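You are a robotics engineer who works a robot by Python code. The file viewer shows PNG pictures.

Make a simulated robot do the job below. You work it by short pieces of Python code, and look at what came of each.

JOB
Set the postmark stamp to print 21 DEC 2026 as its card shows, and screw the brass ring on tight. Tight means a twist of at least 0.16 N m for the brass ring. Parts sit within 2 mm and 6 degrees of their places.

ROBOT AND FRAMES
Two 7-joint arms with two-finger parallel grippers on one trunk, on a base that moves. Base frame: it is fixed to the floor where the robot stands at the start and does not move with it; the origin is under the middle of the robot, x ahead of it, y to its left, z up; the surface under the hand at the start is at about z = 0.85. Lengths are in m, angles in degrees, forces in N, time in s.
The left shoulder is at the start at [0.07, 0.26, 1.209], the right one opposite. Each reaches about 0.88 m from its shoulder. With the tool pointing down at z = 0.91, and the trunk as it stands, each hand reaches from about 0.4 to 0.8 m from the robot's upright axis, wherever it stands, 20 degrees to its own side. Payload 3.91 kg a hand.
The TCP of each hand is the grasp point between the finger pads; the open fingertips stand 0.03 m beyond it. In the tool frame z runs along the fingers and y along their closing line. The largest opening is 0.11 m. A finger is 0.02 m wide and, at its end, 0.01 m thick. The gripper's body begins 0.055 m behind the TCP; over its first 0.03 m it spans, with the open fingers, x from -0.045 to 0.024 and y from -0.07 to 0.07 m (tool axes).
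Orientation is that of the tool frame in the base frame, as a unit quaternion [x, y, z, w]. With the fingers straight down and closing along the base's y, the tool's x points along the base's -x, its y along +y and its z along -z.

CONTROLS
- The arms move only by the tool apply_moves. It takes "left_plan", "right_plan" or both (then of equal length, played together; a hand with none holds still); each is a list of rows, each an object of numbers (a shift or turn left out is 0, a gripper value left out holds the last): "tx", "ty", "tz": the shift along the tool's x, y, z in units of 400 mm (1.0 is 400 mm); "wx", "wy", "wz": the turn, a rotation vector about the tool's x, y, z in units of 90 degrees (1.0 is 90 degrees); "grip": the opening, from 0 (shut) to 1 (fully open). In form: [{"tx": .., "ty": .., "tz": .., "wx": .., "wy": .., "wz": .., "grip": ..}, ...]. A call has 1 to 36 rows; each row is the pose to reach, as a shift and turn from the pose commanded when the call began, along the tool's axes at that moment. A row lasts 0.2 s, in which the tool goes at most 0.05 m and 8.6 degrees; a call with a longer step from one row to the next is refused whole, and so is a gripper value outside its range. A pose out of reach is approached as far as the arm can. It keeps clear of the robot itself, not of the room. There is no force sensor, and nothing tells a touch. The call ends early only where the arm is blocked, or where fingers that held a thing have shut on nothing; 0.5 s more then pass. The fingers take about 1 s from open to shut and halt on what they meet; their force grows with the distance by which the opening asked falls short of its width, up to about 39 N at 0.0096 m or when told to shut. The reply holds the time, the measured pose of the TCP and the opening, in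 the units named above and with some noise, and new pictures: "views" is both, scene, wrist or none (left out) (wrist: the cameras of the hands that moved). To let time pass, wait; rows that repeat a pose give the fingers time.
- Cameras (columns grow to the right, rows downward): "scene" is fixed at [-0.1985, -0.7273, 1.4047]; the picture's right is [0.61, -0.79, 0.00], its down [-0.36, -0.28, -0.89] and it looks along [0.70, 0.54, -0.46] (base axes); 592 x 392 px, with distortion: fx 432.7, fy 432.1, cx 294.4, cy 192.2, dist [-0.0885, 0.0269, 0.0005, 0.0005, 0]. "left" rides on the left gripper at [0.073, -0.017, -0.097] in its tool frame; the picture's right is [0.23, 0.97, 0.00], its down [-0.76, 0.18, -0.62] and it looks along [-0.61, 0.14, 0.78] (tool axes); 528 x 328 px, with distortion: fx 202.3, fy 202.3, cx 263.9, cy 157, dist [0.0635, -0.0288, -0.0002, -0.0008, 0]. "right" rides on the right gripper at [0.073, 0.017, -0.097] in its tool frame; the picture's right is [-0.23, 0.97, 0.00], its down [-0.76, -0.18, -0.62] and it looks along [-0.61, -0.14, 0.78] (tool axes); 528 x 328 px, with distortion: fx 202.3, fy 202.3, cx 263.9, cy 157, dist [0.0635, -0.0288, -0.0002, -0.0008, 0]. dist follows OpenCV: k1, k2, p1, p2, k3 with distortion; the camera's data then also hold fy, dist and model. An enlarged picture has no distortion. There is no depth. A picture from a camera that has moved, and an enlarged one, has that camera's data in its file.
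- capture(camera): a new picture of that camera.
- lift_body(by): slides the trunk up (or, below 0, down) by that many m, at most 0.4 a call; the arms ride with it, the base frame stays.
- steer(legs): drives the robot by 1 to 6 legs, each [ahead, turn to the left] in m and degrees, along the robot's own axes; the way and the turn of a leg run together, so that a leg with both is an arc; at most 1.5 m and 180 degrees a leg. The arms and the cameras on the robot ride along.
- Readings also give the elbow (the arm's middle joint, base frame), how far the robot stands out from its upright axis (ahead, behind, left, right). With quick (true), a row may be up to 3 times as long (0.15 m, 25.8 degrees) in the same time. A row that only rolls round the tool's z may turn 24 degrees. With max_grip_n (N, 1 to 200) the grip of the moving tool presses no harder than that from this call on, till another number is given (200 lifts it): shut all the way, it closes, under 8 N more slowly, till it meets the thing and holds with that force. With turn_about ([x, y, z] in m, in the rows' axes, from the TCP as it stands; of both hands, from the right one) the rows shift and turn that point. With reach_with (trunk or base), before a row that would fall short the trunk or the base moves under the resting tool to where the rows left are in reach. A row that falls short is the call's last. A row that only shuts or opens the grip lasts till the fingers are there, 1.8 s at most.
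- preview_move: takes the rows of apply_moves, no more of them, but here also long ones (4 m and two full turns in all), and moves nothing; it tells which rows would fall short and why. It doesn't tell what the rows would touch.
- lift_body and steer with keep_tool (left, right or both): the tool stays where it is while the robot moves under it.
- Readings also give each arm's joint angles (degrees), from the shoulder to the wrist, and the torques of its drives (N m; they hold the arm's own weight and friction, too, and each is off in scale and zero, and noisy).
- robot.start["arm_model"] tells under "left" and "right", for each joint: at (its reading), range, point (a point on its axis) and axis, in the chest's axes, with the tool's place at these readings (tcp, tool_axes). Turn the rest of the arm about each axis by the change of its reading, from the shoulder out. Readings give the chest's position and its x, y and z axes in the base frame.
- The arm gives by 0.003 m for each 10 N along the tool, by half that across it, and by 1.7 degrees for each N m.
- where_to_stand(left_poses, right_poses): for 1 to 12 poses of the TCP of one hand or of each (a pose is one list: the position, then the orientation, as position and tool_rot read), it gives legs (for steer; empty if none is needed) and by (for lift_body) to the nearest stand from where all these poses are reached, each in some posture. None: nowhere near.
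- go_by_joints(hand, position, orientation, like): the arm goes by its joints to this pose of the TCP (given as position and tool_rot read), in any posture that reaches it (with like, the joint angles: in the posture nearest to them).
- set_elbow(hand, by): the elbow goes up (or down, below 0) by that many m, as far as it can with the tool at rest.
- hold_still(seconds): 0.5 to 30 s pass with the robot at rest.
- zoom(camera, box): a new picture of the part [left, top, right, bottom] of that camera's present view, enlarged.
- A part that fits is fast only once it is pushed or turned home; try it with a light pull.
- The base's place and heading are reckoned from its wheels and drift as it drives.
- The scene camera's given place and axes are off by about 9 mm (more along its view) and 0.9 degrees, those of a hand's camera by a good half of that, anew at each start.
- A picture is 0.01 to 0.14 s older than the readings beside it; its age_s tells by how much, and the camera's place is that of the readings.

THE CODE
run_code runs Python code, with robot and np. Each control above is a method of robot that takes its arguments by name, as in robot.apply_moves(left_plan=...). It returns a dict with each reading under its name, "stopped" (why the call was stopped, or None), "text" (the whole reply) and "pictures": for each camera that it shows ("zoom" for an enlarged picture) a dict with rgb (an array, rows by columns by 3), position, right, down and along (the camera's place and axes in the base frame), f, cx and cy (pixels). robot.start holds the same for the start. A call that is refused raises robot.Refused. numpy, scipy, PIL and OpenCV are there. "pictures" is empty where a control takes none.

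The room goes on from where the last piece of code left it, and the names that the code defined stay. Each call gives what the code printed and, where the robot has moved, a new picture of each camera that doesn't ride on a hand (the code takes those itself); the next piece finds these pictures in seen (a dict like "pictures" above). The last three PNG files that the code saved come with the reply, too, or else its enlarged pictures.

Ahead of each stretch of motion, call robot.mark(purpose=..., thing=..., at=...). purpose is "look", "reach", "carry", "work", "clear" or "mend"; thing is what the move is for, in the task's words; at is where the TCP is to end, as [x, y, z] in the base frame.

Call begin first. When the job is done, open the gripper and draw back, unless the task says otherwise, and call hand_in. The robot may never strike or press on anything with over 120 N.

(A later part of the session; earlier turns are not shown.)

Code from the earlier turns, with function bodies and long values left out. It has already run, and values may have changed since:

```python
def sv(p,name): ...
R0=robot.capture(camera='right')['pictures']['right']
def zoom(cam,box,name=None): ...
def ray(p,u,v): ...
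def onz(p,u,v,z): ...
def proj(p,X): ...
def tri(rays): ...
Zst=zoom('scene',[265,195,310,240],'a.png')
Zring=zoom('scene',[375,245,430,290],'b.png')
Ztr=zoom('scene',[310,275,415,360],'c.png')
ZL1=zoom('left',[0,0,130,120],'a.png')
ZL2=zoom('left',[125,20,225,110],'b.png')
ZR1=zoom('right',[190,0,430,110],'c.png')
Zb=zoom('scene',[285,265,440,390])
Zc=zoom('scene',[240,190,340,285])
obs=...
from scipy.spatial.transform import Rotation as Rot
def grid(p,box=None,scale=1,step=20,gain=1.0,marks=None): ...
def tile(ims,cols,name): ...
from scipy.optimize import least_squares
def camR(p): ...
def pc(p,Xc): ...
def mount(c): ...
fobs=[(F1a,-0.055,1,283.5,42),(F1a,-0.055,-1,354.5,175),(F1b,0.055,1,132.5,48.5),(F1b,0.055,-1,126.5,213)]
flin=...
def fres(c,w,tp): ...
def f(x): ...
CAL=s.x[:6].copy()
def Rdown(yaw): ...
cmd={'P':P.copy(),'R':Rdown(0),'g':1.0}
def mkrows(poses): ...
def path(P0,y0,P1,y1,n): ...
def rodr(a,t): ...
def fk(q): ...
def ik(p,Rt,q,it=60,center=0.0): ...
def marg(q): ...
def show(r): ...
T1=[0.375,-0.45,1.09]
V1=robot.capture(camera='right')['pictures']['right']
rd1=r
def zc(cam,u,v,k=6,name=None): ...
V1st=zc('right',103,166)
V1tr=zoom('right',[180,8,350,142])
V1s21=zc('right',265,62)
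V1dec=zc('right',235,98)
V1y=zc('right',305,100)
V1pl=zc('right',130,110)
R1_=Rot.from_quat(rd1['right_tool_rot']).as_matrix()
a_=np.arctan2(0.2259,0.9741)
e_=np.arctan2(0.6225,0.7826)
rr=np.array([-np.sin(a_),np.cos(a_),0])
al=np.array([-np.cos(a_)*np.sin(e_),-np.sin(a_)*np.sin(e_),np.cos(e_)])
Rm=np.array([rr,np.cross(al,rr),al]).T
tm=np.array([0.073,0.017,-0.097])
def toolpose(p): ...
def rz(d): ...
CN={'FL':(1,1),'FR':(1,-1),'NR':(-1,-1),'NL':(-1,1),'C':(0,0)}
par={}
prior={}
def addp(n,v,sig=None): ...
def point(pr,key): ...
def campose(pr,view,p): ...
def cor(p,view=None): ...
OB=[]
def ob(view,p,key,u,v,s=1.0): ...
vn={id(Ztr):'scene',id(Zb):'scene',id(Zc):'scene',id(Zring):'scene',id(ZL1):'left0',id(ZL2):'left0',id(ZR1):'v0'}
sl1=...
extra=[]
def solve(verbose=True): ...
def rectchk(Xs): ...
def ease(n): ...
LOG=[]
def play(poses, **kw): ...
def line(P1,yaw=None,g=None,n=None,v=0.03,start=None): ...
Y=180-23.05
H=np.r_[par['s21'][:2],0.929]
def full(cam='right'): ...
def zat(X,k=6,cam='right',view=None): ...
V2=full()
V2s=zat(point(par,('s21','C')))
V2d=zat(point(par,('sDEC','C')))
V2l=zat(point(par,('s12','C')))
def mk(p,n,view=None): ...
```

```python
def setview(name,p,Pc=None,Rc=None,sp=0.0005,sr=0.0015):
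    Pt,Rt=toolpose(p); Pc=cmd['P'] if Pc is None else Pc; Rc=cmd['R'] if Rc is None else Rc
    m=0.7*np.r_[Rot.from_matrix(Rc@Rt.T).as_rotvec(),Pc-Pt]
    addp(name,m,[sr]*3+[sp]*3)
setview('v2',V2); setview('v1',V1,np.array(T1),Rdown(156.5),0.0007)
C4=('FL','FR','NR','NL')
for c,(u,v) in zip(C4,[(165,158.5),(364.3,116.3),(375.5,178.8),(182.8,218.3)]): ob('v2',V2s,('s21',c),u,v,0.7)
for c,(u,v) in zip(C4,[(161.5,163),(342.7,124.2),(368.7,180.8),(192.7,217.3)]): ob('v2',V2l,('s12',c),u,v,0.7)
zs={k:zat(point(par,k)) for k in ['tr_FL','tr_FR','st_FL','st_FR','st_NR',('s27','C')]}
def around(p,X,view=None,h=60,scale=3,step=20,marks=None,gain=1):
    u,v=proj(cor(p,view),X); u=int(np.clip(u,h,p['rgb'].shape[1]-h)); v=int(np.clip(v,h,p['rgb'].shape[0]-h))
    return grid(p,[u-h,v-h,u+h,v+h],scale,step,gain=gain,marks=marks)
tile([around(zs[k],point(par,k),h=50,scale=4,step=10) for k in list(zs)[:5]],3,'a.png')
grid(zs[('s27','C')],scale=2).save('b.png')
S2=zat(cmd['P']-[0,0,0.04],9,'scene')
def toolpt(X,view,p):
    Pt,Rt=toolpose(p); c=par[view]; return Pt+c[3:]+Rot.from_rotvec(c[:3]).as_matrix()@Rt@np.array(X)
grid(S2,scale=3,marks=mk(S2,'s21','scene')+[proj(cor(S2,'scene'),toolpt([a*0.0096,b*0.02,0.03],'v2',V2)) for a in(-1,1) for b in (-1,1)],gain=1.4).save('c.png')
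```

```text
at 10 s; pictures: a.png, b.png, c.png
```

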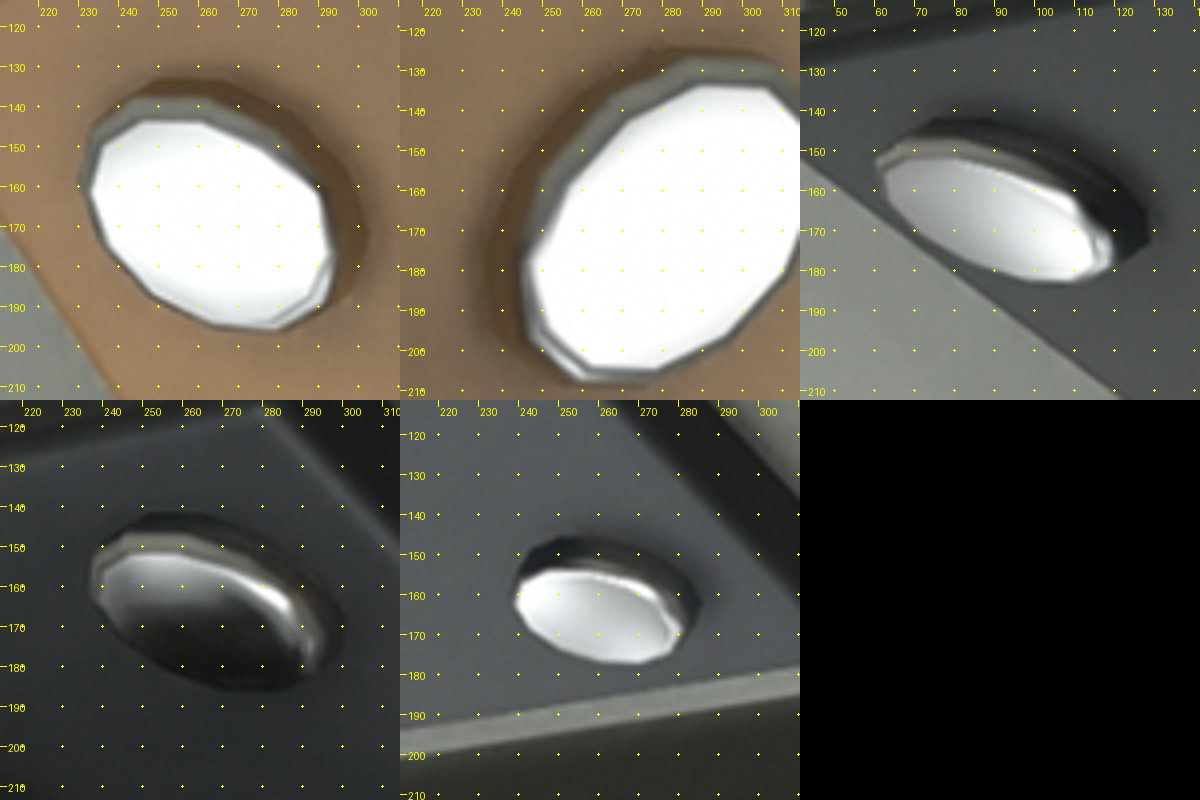

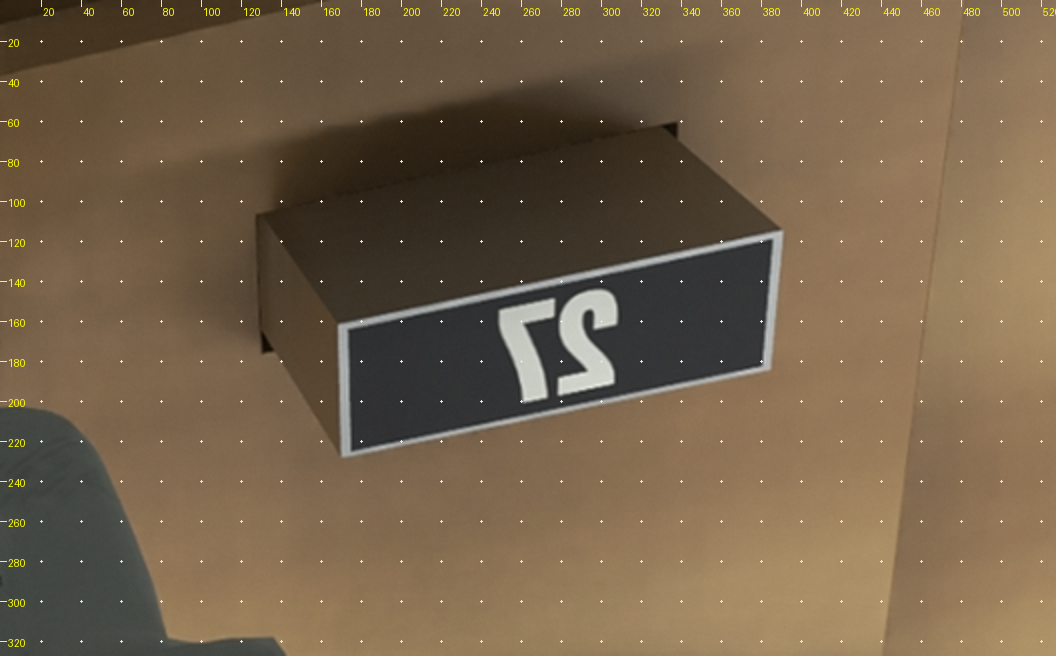

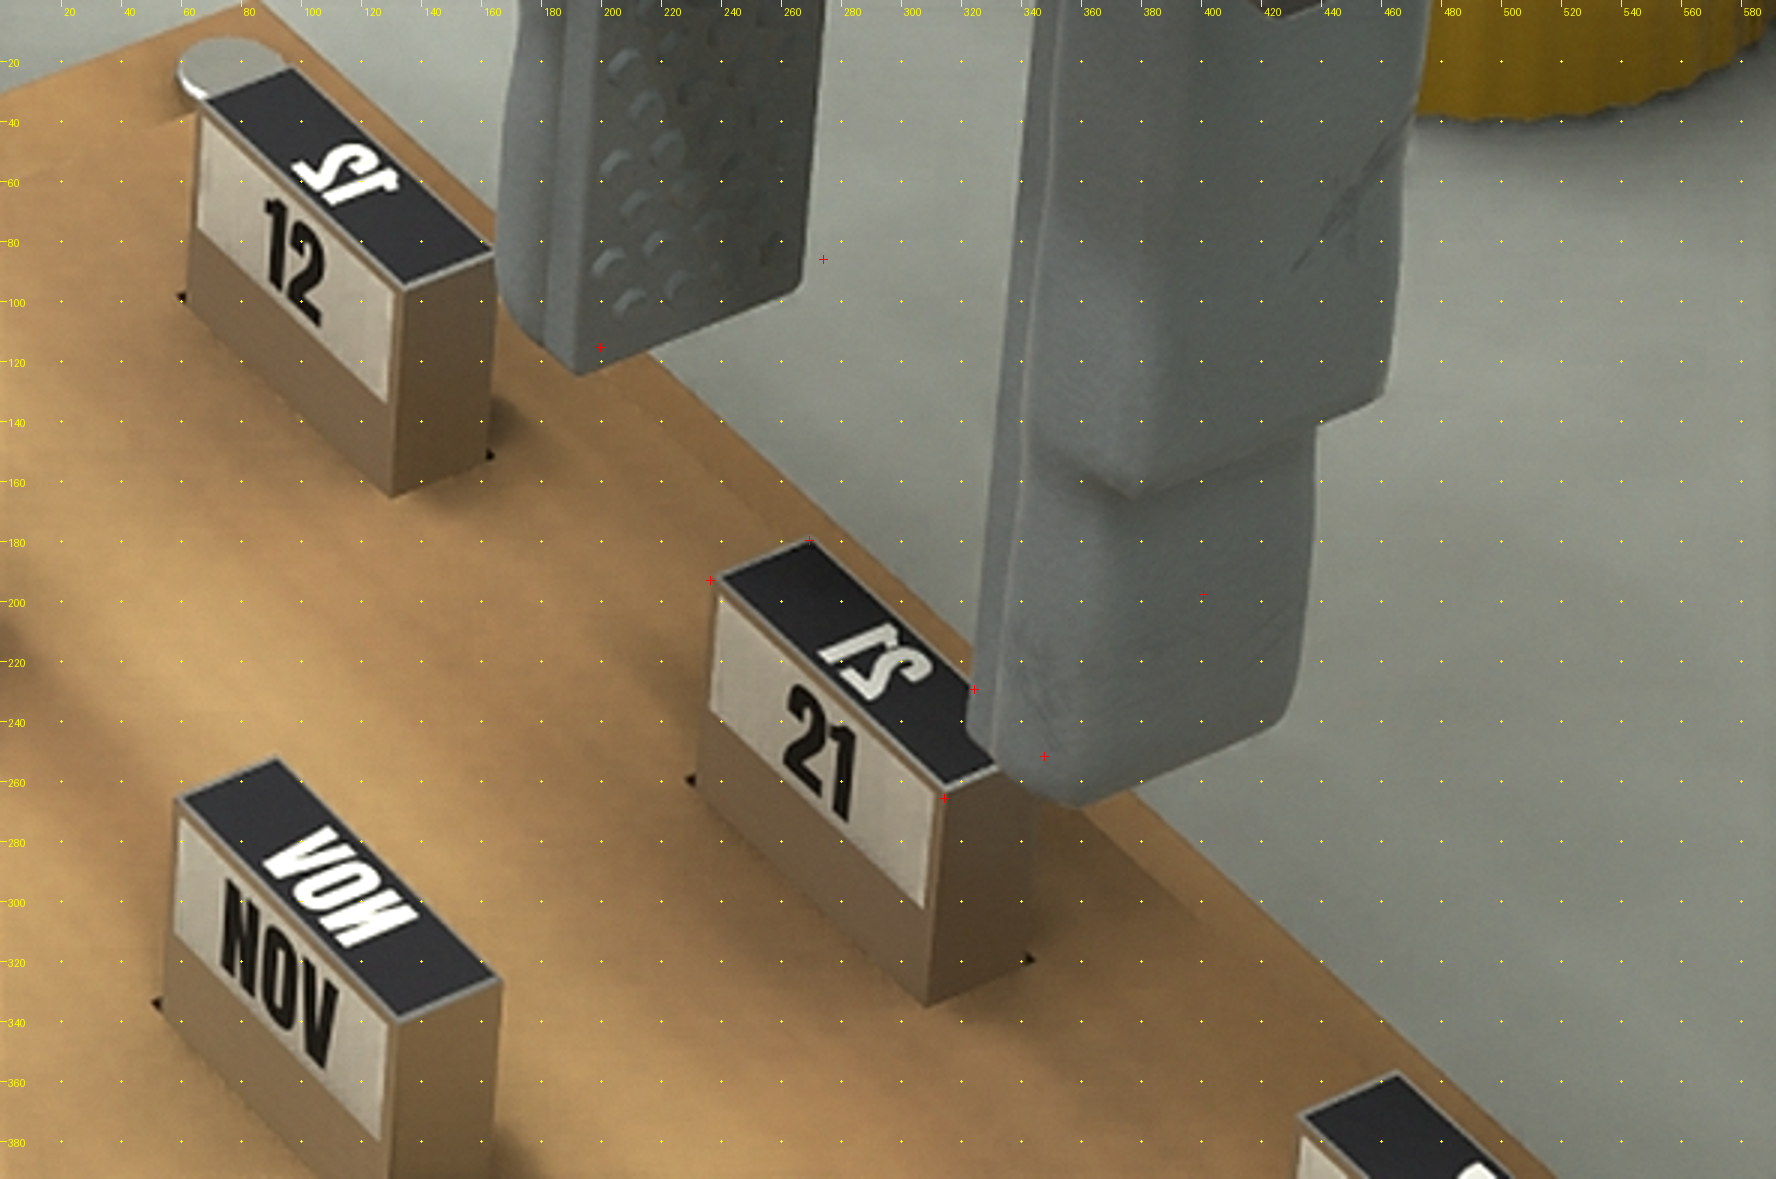

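```python
for k,(u,v) in {'tr_FL':(262,168.7),'tr_FR':(282,169.3),'st_FL':(88.3,167.3),'st_FR':(264.3,168.7),'st_NR':(258.8,166)}.items(): ob('v2',zs[k],k,u,v,1.0)
for c,(u,v) in zip(C4,[(168,161.3),(390.3,113.8),(384,183.5),(170,228)]): ob('v2',zs[('s27','C')],('s27',c),u,v,0.7)
VP={'v2':V2,'v1':V1}
point0=point
def tpose(pr,view):
    Pt,Rt=TP[view]; c=pr[view]; return Pt+c[3:],Rot.from_rotvec(c[:3]).as_matrix()@Rt
TP={k:toolpose(v) for k,v in VP.items()}
def point(pr,key):
    if not isinstance(key,str) and key[0]=='tip':
        _,view,sx,sy,gap=key; Pt,Rt=tpose(pr,view)
        return Pt+Rt@[sx*pr['pad'][0],sy*(gap/2+pr['pad'][2]),0.03]
    return point0(pr,key)
addp('pad',[0.0097,0.0,0.0003],[0.001,0.001,0.0005])
def fres(c,w,tp,dy=0):
    Rc,tc=mount(c); out=[]
    for p,y,s,u,v in fobs:
        out+=list(pc(p,Rc.T@(np.array([s*w,y+np.sign(y)*dy,0.03])-tc))-[u,v])
    for p,y,s,u,v in flin:
        y=y+np.sign(y)*dy
        a=pc(p,Rc.T@(np.array([s*w,y,0.03])-tc)); b=pc(p,Rc.T@(np.array([s*(w+tp*0.03),y,0.0])-tc))
        d=(b-a)/np.linalg.norm(b-a); e=np.array([u,v])-a; out.append(d[0]*e[1]-d[1]*e[0])
    return np.array(out)
fobs+= [(V2s,-0.02,1,70.5,186.5),(V2s,0.02,1,433.7,108.5)]
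ob('scene',S2,('tip','v2',-1,1,0.04),192.7,125.3,1); ob('scene',S2,('tip','v2',1,1,0.04),266.7,96,1); ob('scene',S2,('tip','v2',-1,-1,0.04),321.3,243.7,1.5)
for c,(u,v) in zip(C4,[(97,20.3),(166,83),(134,96.5),(65.3,33)]): ob('scene',S2,('s12',c),u,v,1.2)
for c,(u,v) in {'FL':(270,178),'NL':(237.3,191.3),'NR':(314.3,263.7)}.items(): ob('scene',S2,('s21',c),u,v,1.2)
solve(False); solve()
Pt,Rt=tpose(par,'v2'); print(Pt,Rt.T@(point(par,('s21','C'))-Pt))
print(tri([ray(cor(S2,'scene'),344.5,320),ray(cor(V2s,'v2'),357.5,56)]))
```

```text
cal [-0.0116  0.0017 -0.0093 -0.0114 -0.0043  0.0102] +- [0.0014 0.002  0.0014 0.0014 0.0004 0.0026]
pad [ 0.009   0.0003 -0.0037] +- [0.0002 0.0009 0.0011]
scene [ 0.0307 -0.0017  0.0167 -0.0131  0.0086 -0.0056] +- [0.0027 0.0032 0.0025 0.0053 0.003  0.0042]
left0 [ 0.0071 -0.0008 -0.003  -0.0001  0.009  -0.0084] +- [0.006  0.0058 0.003  0.0031 0.0042 0.0038]
stamp [  0.3981  -0.1955   0.9655 -22.912 ] +- [0.0013 0.0024 0.003  0.213 ]
slot [0.0262 0.009  0.0112] +- [0.0002 0.0001 0.0001]
slug [0.0258 0.0087 0.8692] +- [0.0002 0.0001 0.0034]
s21 [  0.363   -0.4473 -23.2509] +- [0.0013 0.0009 0.1929]
s12 [  0.3873  -0.3905 -23.0993] +- [0.0012 0.0011 0.2221]
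s27 [  0.3389  -0.504  -23.0954] +- [0.0014 0.0009 0.2124]
sDEC [  0.3447  -0.3726 -23.0099] +- [0.0013 0.0012 0.4094]
s2026 [  0.2539  -0.4678 -23.2589] +- [0.0018 0.0009 0.4518]
tr_FL [ 0.4237 -0.3596  0.8414] +- [0.0013 0.0013 0.0035]
tr_FR [ 0.342  -0.5517  0.8416] +- [0.0014 0.0011 0.0035]
tr_NL [ 0.2995 -0.3072  0.8415] +- [0.0016 0.0017 0.0035]
tr_NR [ 0.2179 -0.4982  0.8415] +- [0.002  0.001  0.0035]
st_NR [ 0.3432 -0.217   0.839 ] +- [0.0014 0.0023 0.0036]
st_NL [ 0.3763 -0.1387  0.839 ] +- [0.0015 0.0029 0.0036]
st_FR [ 0.4206 -0.2499  0.839 ] +- [0.0013 0.002  0.0036]
st_FL [ 0.4536 -0.1724  0.839 ] +- [0.0014 0.0026 0.0036]
ring [ 0.5123 -0.4196  0.8609] +- [0.0016 0.0011 0.0035]
v0 [ 0.0074  0.0191 -0.0016 -0.0041  0.0018  0.0026] +- [0.0038 0.0091 0.0019 0.0029 0.0013 0.0016]
v1 [ 0.0012 -0.0019  0.0014 -0.     -0.0009  0.0027] +- [0.0013 0.0014 0.0011 0.0005 0.0005 0.0011]
v2 [ 0.0001  0.0001  0.0022  0.0004  0.0001 -0.0021] +- [0.0013 0.0014 0.0011 0.0005 0.0004 0.0015]
rms 18.56982182544226
  out scene ('tip', 'v2', -1, 1, 0.04) [152.4  38.7]
  out scene ('tip', 'v2', 1, 1, 0.04) [148.   39.2]
  out scene ('tip', 'v2', -1, -1, 0.04) [ -51.4 -112.3]
finger [ -0.8   0.7  -0.7   1.3  -0.8  -0.    0.5   0.5  25.6  -5.3 -28.8   7.2  -0.6   0.4  -0.5   0.7  -0.3   0.7]
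[ 0.36905831 -0.45051307  0.9268094 ] [-0.00681272 -0.00070931  0.05765638]
(array([ 0.36218131, -0.46152468,  0.85041434]), [np.float64(2.3588404840291422e-06), np.float64(2.3588404841291544e-06)])
at 10 s; pictures: none, as the robot has not moved
```

```python
OB[:]=[(v,p,(k[0],k[1],k[2],-k[3],k[4]) if (not isinstance(k,str) and k[0]=='tip') else k,a,b,s) for v,p,k,a,b,s in OB]
par['cal']=CAL.copy(); par['pad']=np.array([0.0096,0,0])
solve(False); solve(False); solve()
Pt,Rt=tpose(par,'v2'); print(Pt,Rt.T@(point(par,('s21','C'))-Pt))
print(tri([ray(cor(S2,'scene'),344.5,320),ray(cor(V2s,'v2'),357.5,56)]))
```

```text
cal [-0.0113 -0.0003 -0.0103 -0.0057 -0.0033 -0.0001] +- [0.0012 0.0017 0.0012 0.0002 0.0002 0.0003]
pad [0.0097 0.0005 0.0008] +- [0.     0.0009 0.0001]
scene [ 0.024  -0.0036  0.0147  0.0032  0.0155  0.0001] +- [0.0024 0.0031 0.0023 0.0023 0.0019 0.0027]
left0 [ 0.0001 -0.0076 -0.0014  0.0052 -0.0017 -0.006 ] +- [0.0052 0.0061 0.0029 0.0029 0.0025 0.0027]
stamp [  0.4027  -0.2044   0.9788 -22.9065] +- [0.0005 0.0009 0.0006 0.2093]
slot [0.0257 0.0088 0.011 ] +- [0.0001 0.0001 0.0001]
slug [0.0251 0.0085 0.8854] +- [0.0001 0.0001 0.0005]
s21 [  0.3687  -0.451  -23.1802] +- [0.0004 0.0004 0.1898]
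s12 [  0.3922  -0.3957 -23.0297] +- [0.0004 0.0004 0.2165]
s27 [  0.3453  -0.5063 -23.0282] +- [0.0004 0.0004 0.208 ]
sDEC [  0.3507  -0.378  -22.9623] +- [0.0004 0.0005 0.4099]
s2026 [  0.2621  -0.471  -23.1819] +- [0.0005 0.0005 0.4498]
tr_FL [ 0.4277 -0.3654  0.8584] +- [0.0005 0.0005 0.0006]
tr_FR [ 0.3483 -0.5526  0.8585] +- [0.0005 0.0005 0.0006]
tr_NL [ 0.3063 -0.3143  0.8584] +- [0.0007 0.0007 0.0007]
tr_NR [ 0.2269 -0.5007  0.8584] +- [0.0007 0.0006 0.0006]
st_NR [ 0.3489 -0.2261  0.8559] +- [0.0006 0.0008 0.0007]
st_NL [ 0.3809 -0.1502  0.8559] +- [0.0008 0.0011 0.0008]
st_FR [ 0.4245 -0.2583  0.856 ] +- [0.0006 0.0008 0.0007]
st_FL [ 0.4566 -0.1825  0.856 ] +- [0.0007 0.001  0.0007]
ring [ 0.5146 -0.4241  0.8778] +- [0.0008 0.0006 0.0009]
v0 [-0.0007  0.0015 -0.0006 -0.0005 -0.      0.0005] +- [0.0022 0.0024 0.0018 0.0008 0.0008 0.0009]
v1 [ 0.0012 -0.0015  0.0014 -0.0001 -0.0007  0.0009] +- [0.0013 0.0014 0.0011 0.0005 0.0004 0.0005]
v2 [ 0.0009 -0.0001  0.0022 -0.      0.0004 -0.0002] +- [0.0012 0.0014 0.0011 0.0004 0.0004 0.0005]
rms 0.3966183217643891
finger [-0.1 -0.5 -0.2 -0.1 -0.3 -0.2  0.7 -0.1  0.4 -0.7 -0.3  0.7 -0.2  0.6 -0.9  0.8  0.1  0.5]
[ 0.36861824 -0.45021255  0.92879059] [0.00036891 0.00066125 0.04337038]
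(array([ 0.36789131, -0.46486927,  0.86731222]), [np.float64(1.684966277914404e-05), np.float64(1.684966277912915e-05)])
at 10 s; pictures: none, as the robot has not moved
```

```python
G=cmd['P']+cmd['R']@[0.0004,0.00066,0.0224]
Y=156.85
robot.mark(purpose='reach',thing='day slug 21',at=[float(x) for x in G])
r=play(line(G,Y,0.033/0.11,n=3)+[(G,Y,0.0)],max_grip_n=14)
V3=full(); V3s=zat(point(par,('s21','C'))); V3l=zat(point(par,('s12','C'))); V3r=zat(point(par,('s27','C')))
S3=zat(cmd['P']-[0,0,0.03],9,'scene')
grid(V3s,scale=3,marks=mk(V3s,'s21'),gain=1.3).save('a.png'); grid(S3,scale=2,marks=mk(S3,'s21','scene'),gain=1.3).save('b.png')
tile([grid(V3l,scale=2),grid(V3r,scale=2)],1,'c.png')
```

```text
cmd [ 0.3685 -0.4509  0.9066] 156.85
t 12.4 stopped None P [0.3688, -0.4506, 0.9048] gap 0.0241
 ypr [156.82  -0.11   0.02] q [78.4, 63.9, -122.4, 107.1, -49.8, -16.4, -28.2] tau [18.18, 2.56, 6.82, 1.95, -0.1, 0.17, -0.07] chest [0.0009, -0.0003, 1.3782]
at 12 s; pictures: scene, a.png, b.png, c.png
```

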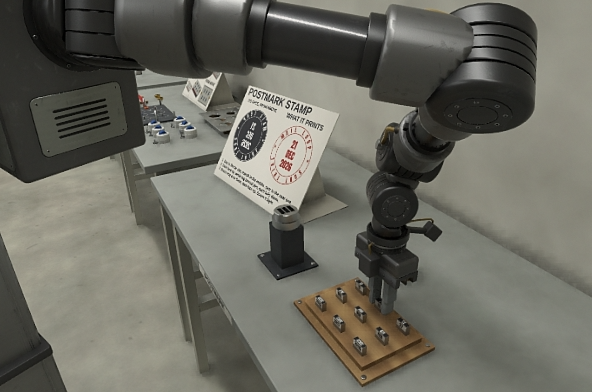

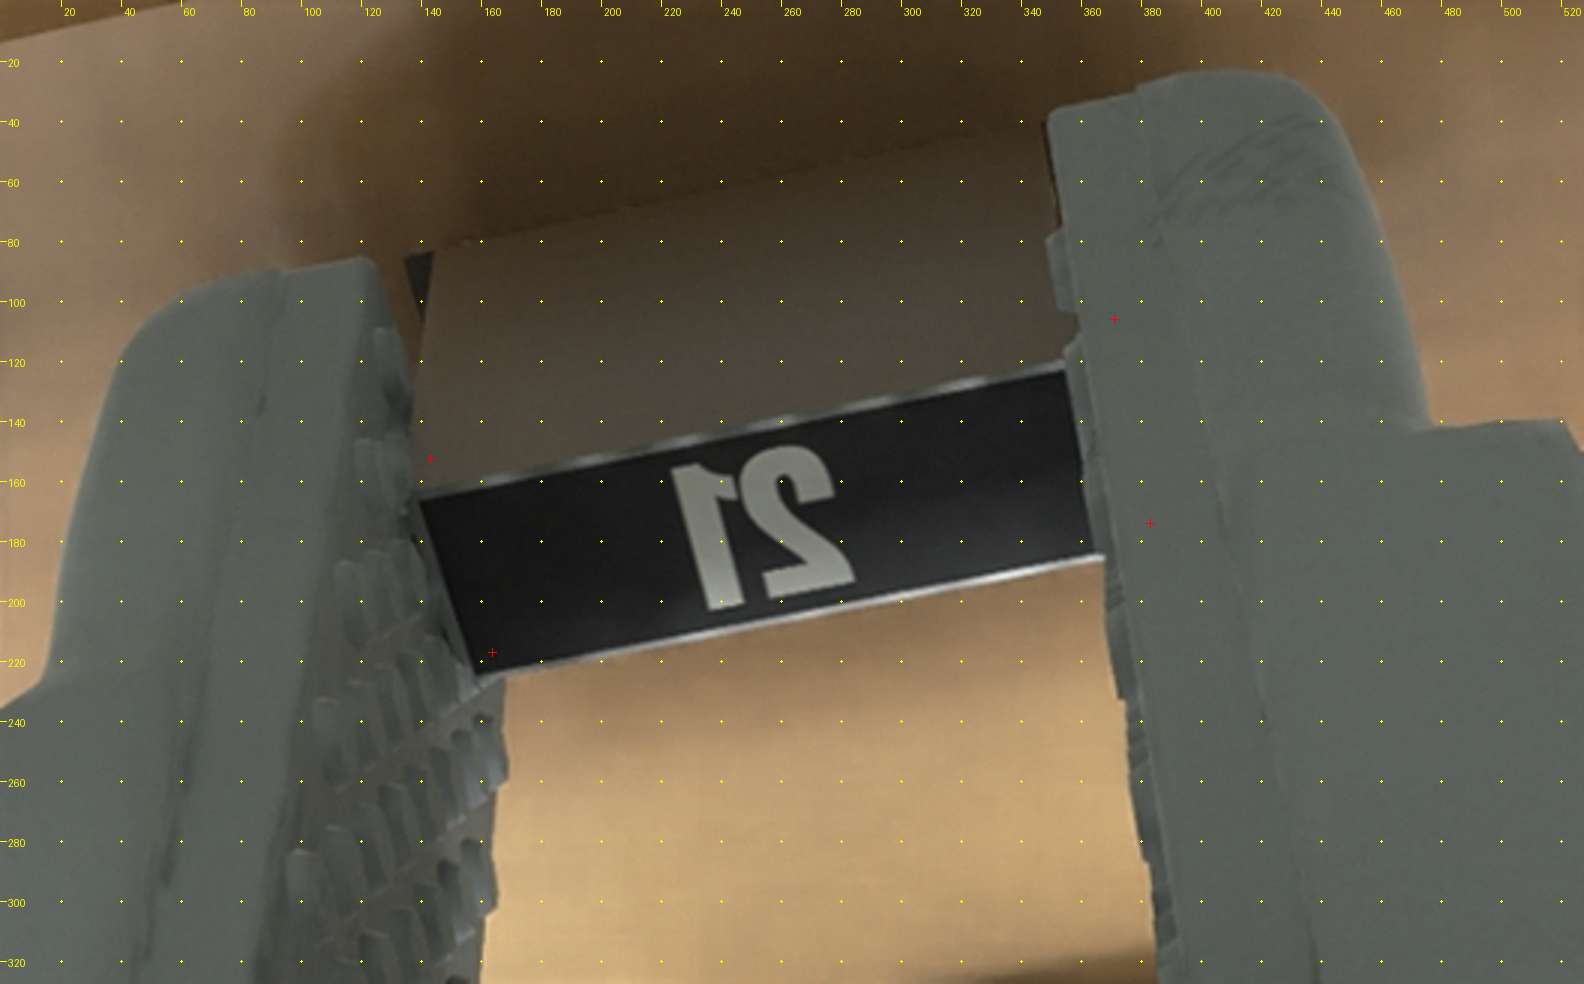

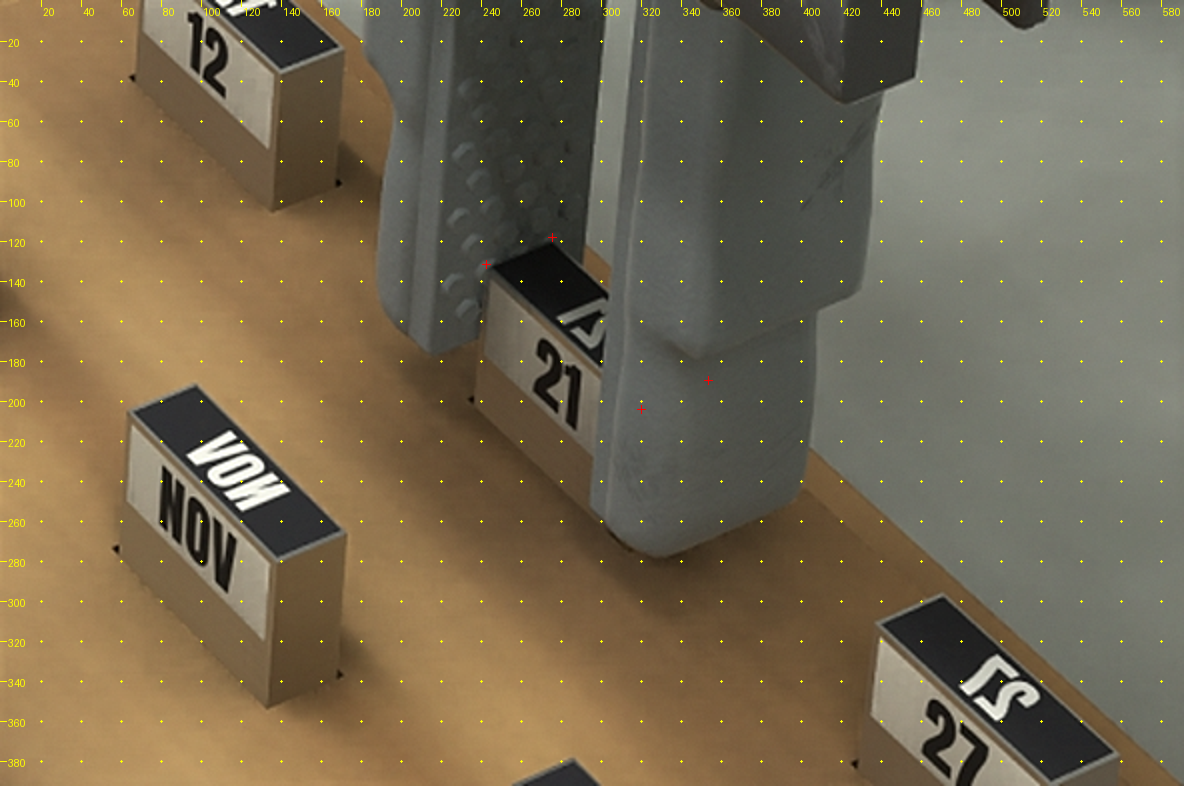

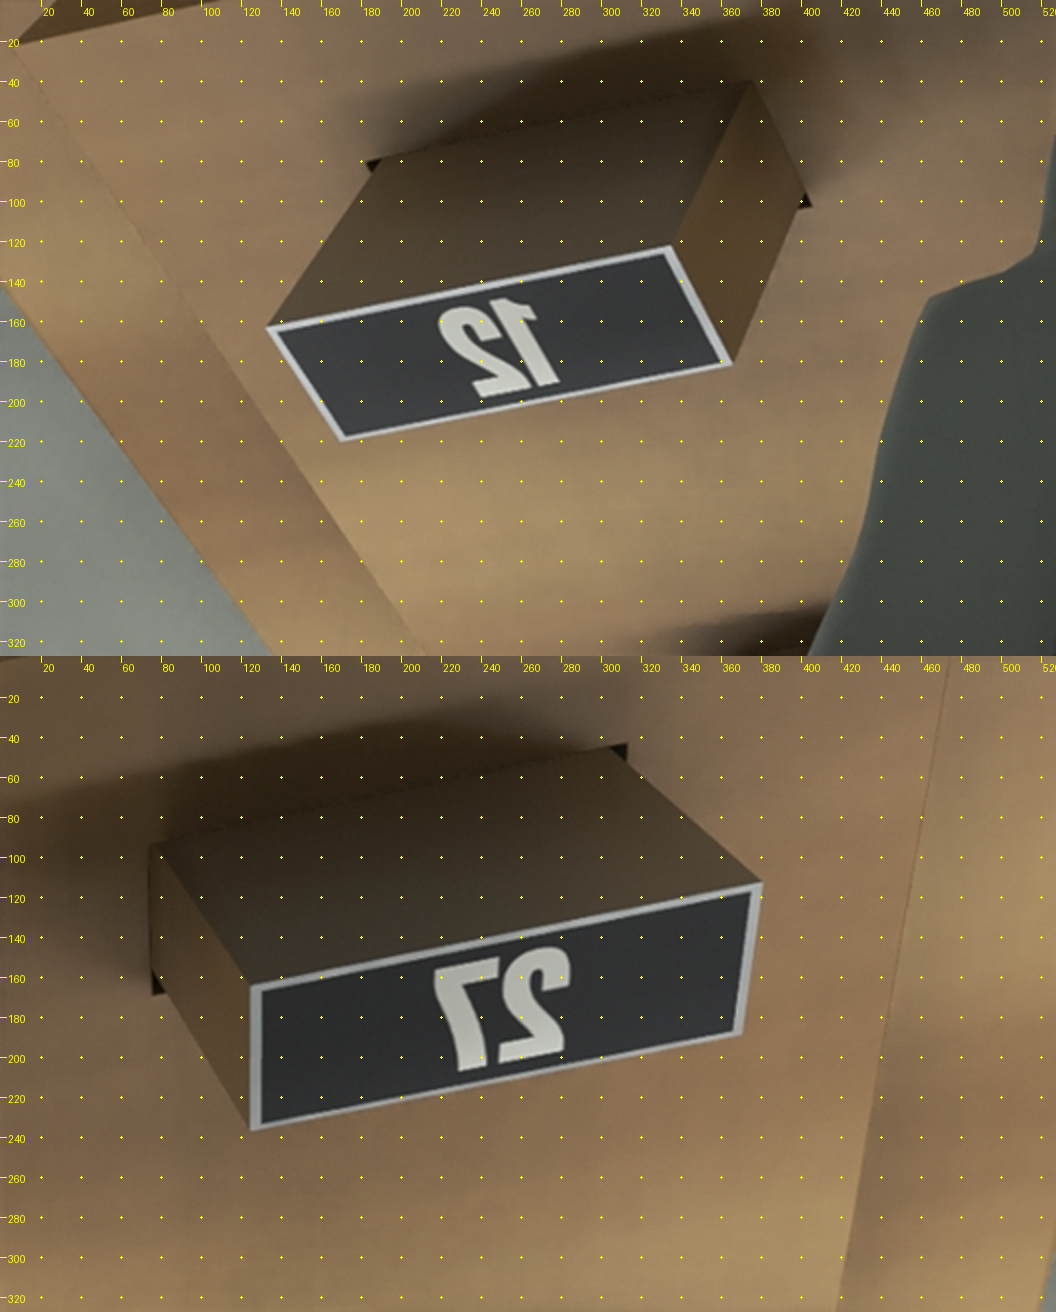

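```python
setview('v3',V3); TP['v3']=toolpose(V3)
for c,(u,v) in zip(C4,[(131.8,162.5),(335,121.2),(365.5,181.5),(169.7,220)]): ob('v3',V3l,('s12',c),u,v,0.7)
for c,(u,v) in zip(C4,[(124.3,163.5),(380.7,112),(370.3,188),(124,236.7)]): ob('v3',V3r,('s27',c),u,v,0.7)
from scipy.interpolate import BSpline
def curve(ctrl,yaw=None,g=None,n=None,v=0.03,gs=(0,1),ys=(0,1)):
    C=np.array([cmd['P']]+[np.array(c,float) for c in ctrl]); k=min(2,len(C)-1)
    t=np.r_[[0]*k,np.linspace(0,1,len(C)-k+1),[1]*k]; X=BSpline(t,C,k)(np.linspace(0,1,600))
    L=np.r_[0,np.cumsum(np.linalg.norm(np.diff(X,axis=0),axis=1))]
    n=n or int(np.ceil(L[-1]/v)); s=np.arange(1,n+1)/n; s=0.25*s+0.75*(3*s**2-2*s**3)
    yaw=cmd['yaw'] if yaw is None else yaw; out=[]
    for a in s:
        p=np.array([np.interp(a*L[-1],L,X[:,i]) for i in range(3)])
        fg=np.clip((a-gs[0])/(gs[1]-gs[0]),0,1); fy=np.clip((a-ys[0])/(ys[1]-ys[0]),0,1)
        out.append((p,cmd['yaw']+(yaw-cmd['yaw'])*fy,None if g is None else cmd['g']+(g-cmd['g'])*fg))
    return out
YS=180+par['stamp'][3]
A=point(par,('slot',1,'C')).copy(); A[2]=1.042
robot.mark(purpose='carry',thing='day slug 21',at=[float(x) for x in A])
p0=cmd['P']
pl=curve([p0+[0,0,0.11],np.r_[(A[:2]*0.8+p0[:2]*0.2),1.075],A],YS,ys=(0.15,0.9))
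print(np.array([p[0] for p in pl]).round(3))
r=play(pl)
def slotmk(p,view=None): return [proj(cor(p,view),point(par,('slot',i,c))) for i in (1,0,-1) for c in C4]
V4=full(); setview('v4',V4); TP['v4']=toolpose(V4)
V4a=zat(point(par,('slot',0,'C'))); V4b=zat(cmd['P']-[0,0,0.033]); S4=zat(point(par,('slot',1,'C'))+[0,0,0.015],9,'scene')
grid(V4a,scale=3,marks=slotmk(V4a,'v4')).save('a.png'); grid(V4b,scale=3,gain=1.3).save('b.png'); grid(S4,scale=3,marks=slotmk(S4,'scene')).save('c.png')
```

```text
[[ 0.369 -0.451  0.919]
 [ 0.369 -0.448  0.939]
 [ 0.37  -0.442  0.966]
 [ 0.373 -0.427  0.996]
 [ 0.377 -0.402  1.022]
 [ 0.383 -0.369  1.04 ]
 [ 0.39  -0.333  1.052]
 [ 0.397 -0.298  1.058]
 [ 0.403 -0.265  1.059]
 [ 0.407 -0.238  1.055]
 [ 0.411 -0.219  1.048]
 [ 0.413 -0.209  1.042]]
cmd [ 0.4129 -0.2087  1.042 ] 157.09
t 15.2 stopped None P [0.4114, -0.2086, 1.0405] gap 0.0241
 ypr [156.82  -0.2    0.16] q [94.9, 29.8, -115.5, 123.7, -68.3, -8.7, 24.4] tau [26.08, 0.18, 7.5, 0.83, -0.06, 0.02, -0.07] chest [0.0006, -0.001, 1.3813]
at 15 s; pictures: scene, a.png, b.png, c.png
```

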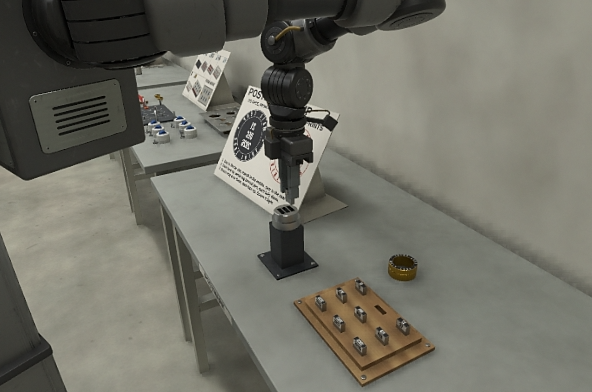

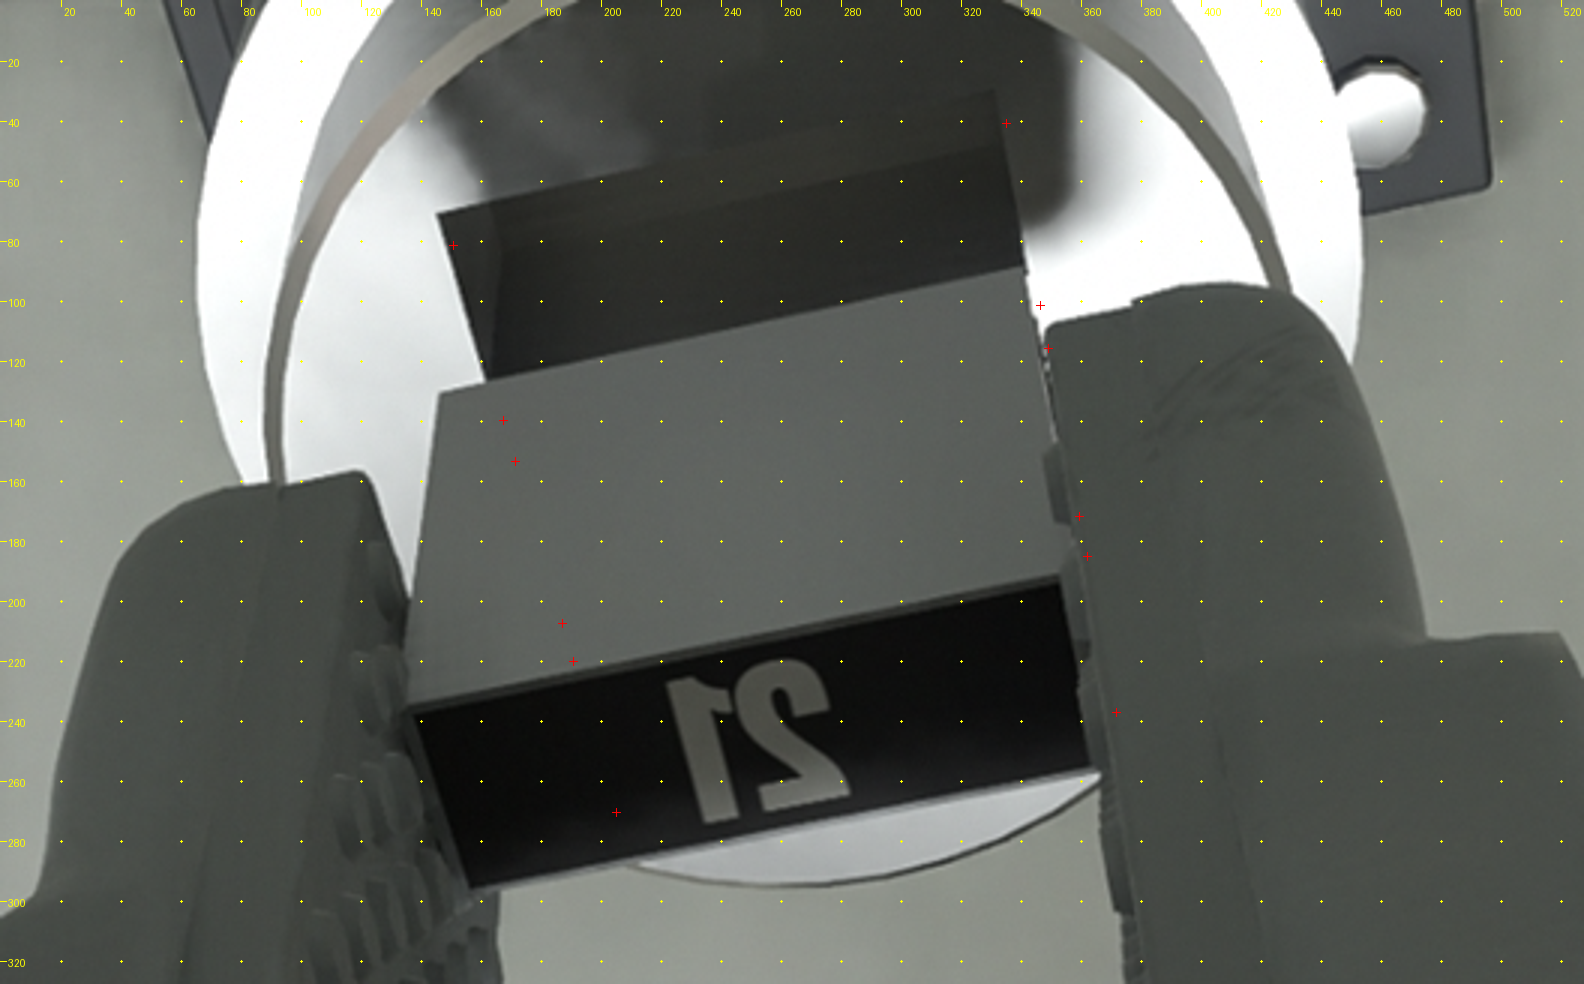

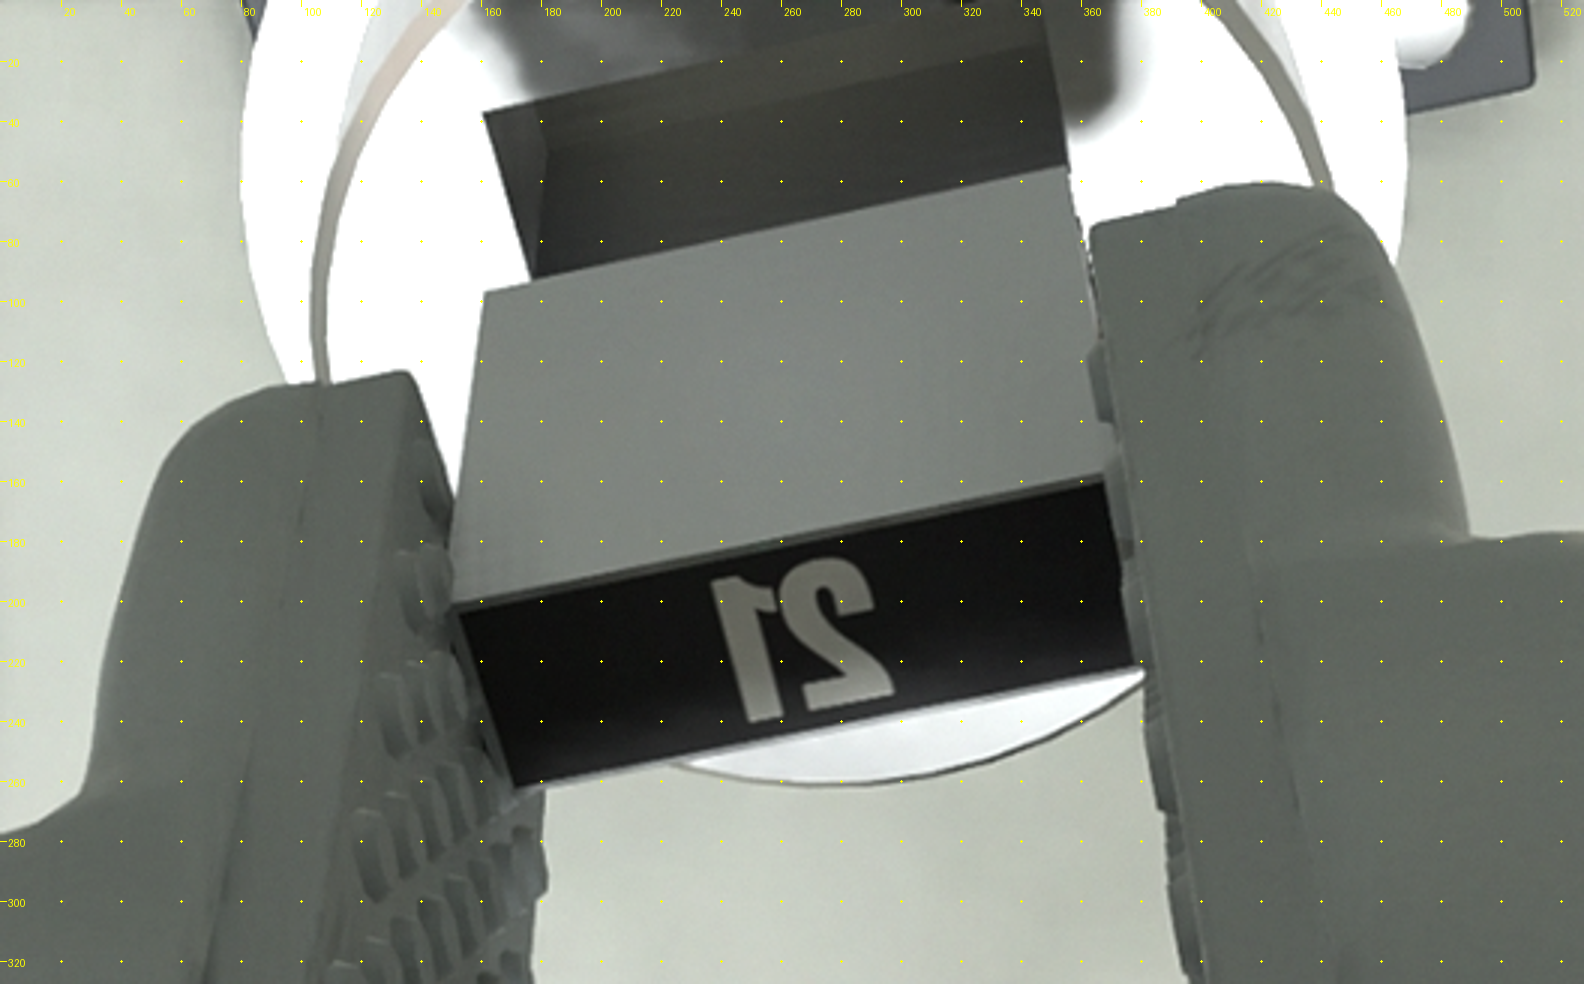

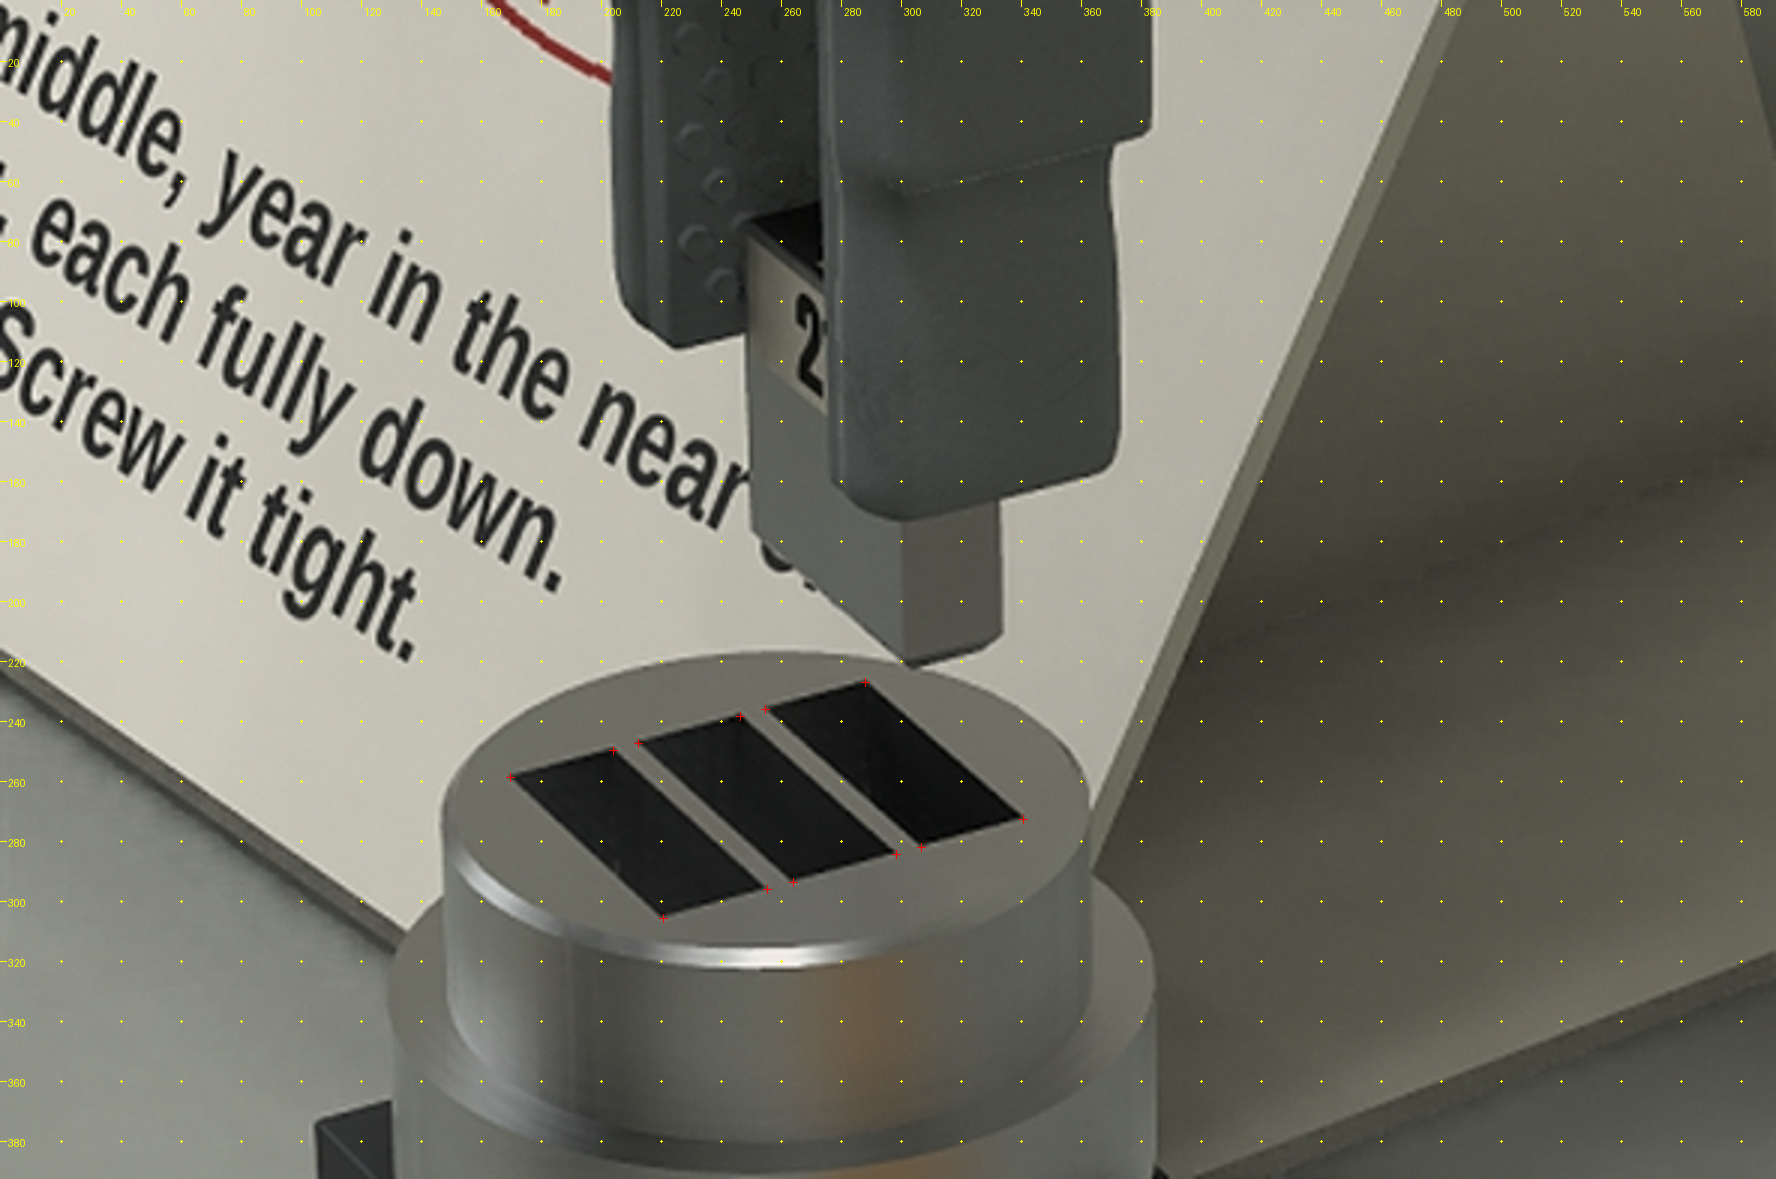

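```python
point1=point
HELD={}
def point(pr,key):
    if not isinstance(key,str) and key[0]=='held':
        _,h,view,c,lev=key; Pt,Rt=tpose(pr,view); a,b=CN[c]; L,W,_=pr['slug']; x=pr[h]
        return Pt+Rt@(x[3:]+Rot.from_rotvec(x[:3]).as_matrix()@[a*W/2,-b*L/2,lev*pr['slugH'][0]])
    return point1(pr,key)
addp('slugH',[0.025]); addp('h21',[0,0,0,0,0,0.021],[0.005,0.03,0.005,0.001,0.0003,0.001])
def ho(view,p,h,hv,lst,s=0.8):
    for c,lev,u,v in lst: ob(view,p,('held',h,hv,c,lev),u,v,s)
ho('v4',V4a,'h21','v4',[('FL',1,146,130.3),('FR',1,339.7,88),('FL',0,132.7,235.3),('NR',0,367,257.5)])
ho('scene',S4,'h21','v4',[('NL',1,250,176),('NR',1,300.7,220),('FR',1,334,210.7),('NL',0,247,73.5)],1.0)
ob('scene',S4,('tip','v4',-1,-1,0.0241),225,116.3,1.5)
ob('v4',V4a,('slot',1,'FL'),145,70.7,0.7); ob('v4',V4a,('slot',1,'FR'),331,29.5,0.8); ob('v4',V4a,'st_NR',458.5,39,1.2)
for i,cs in {1:[(288,226.3),(340.7,272),(306.7,281),(255,235.5)],0:[(246.3,237.8),(298.5,283.5),(263.7,293),(212.3,247)],-1:[(204,249),(255.3,295.5),(220.3,304.7),(169.7,258.5)]}.items():
    for c,(u,v) in zip(C4,cs): ob('scene',S4,('slot',i,c),u,v,1.0)
zs={k:zat(point(par,k)) for k in ['st_FL','st_FR','tr_FL','tr_NL','tr_NR']}
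tile([around(zs[k],point(par,k),'v4',h=50,scale=4,step=10) for k in zs],3,'a.png')
V4d=zat(point(par,('sDEC','C'))); grid(V4d,scale=2,marks=mk(V4d,'sDEC','v4')).save('b.png')
grid(V4,scale=2,step=40).save('c.png')
```

```text
at 15 s; pictures: a.png, b.png, c.png
```

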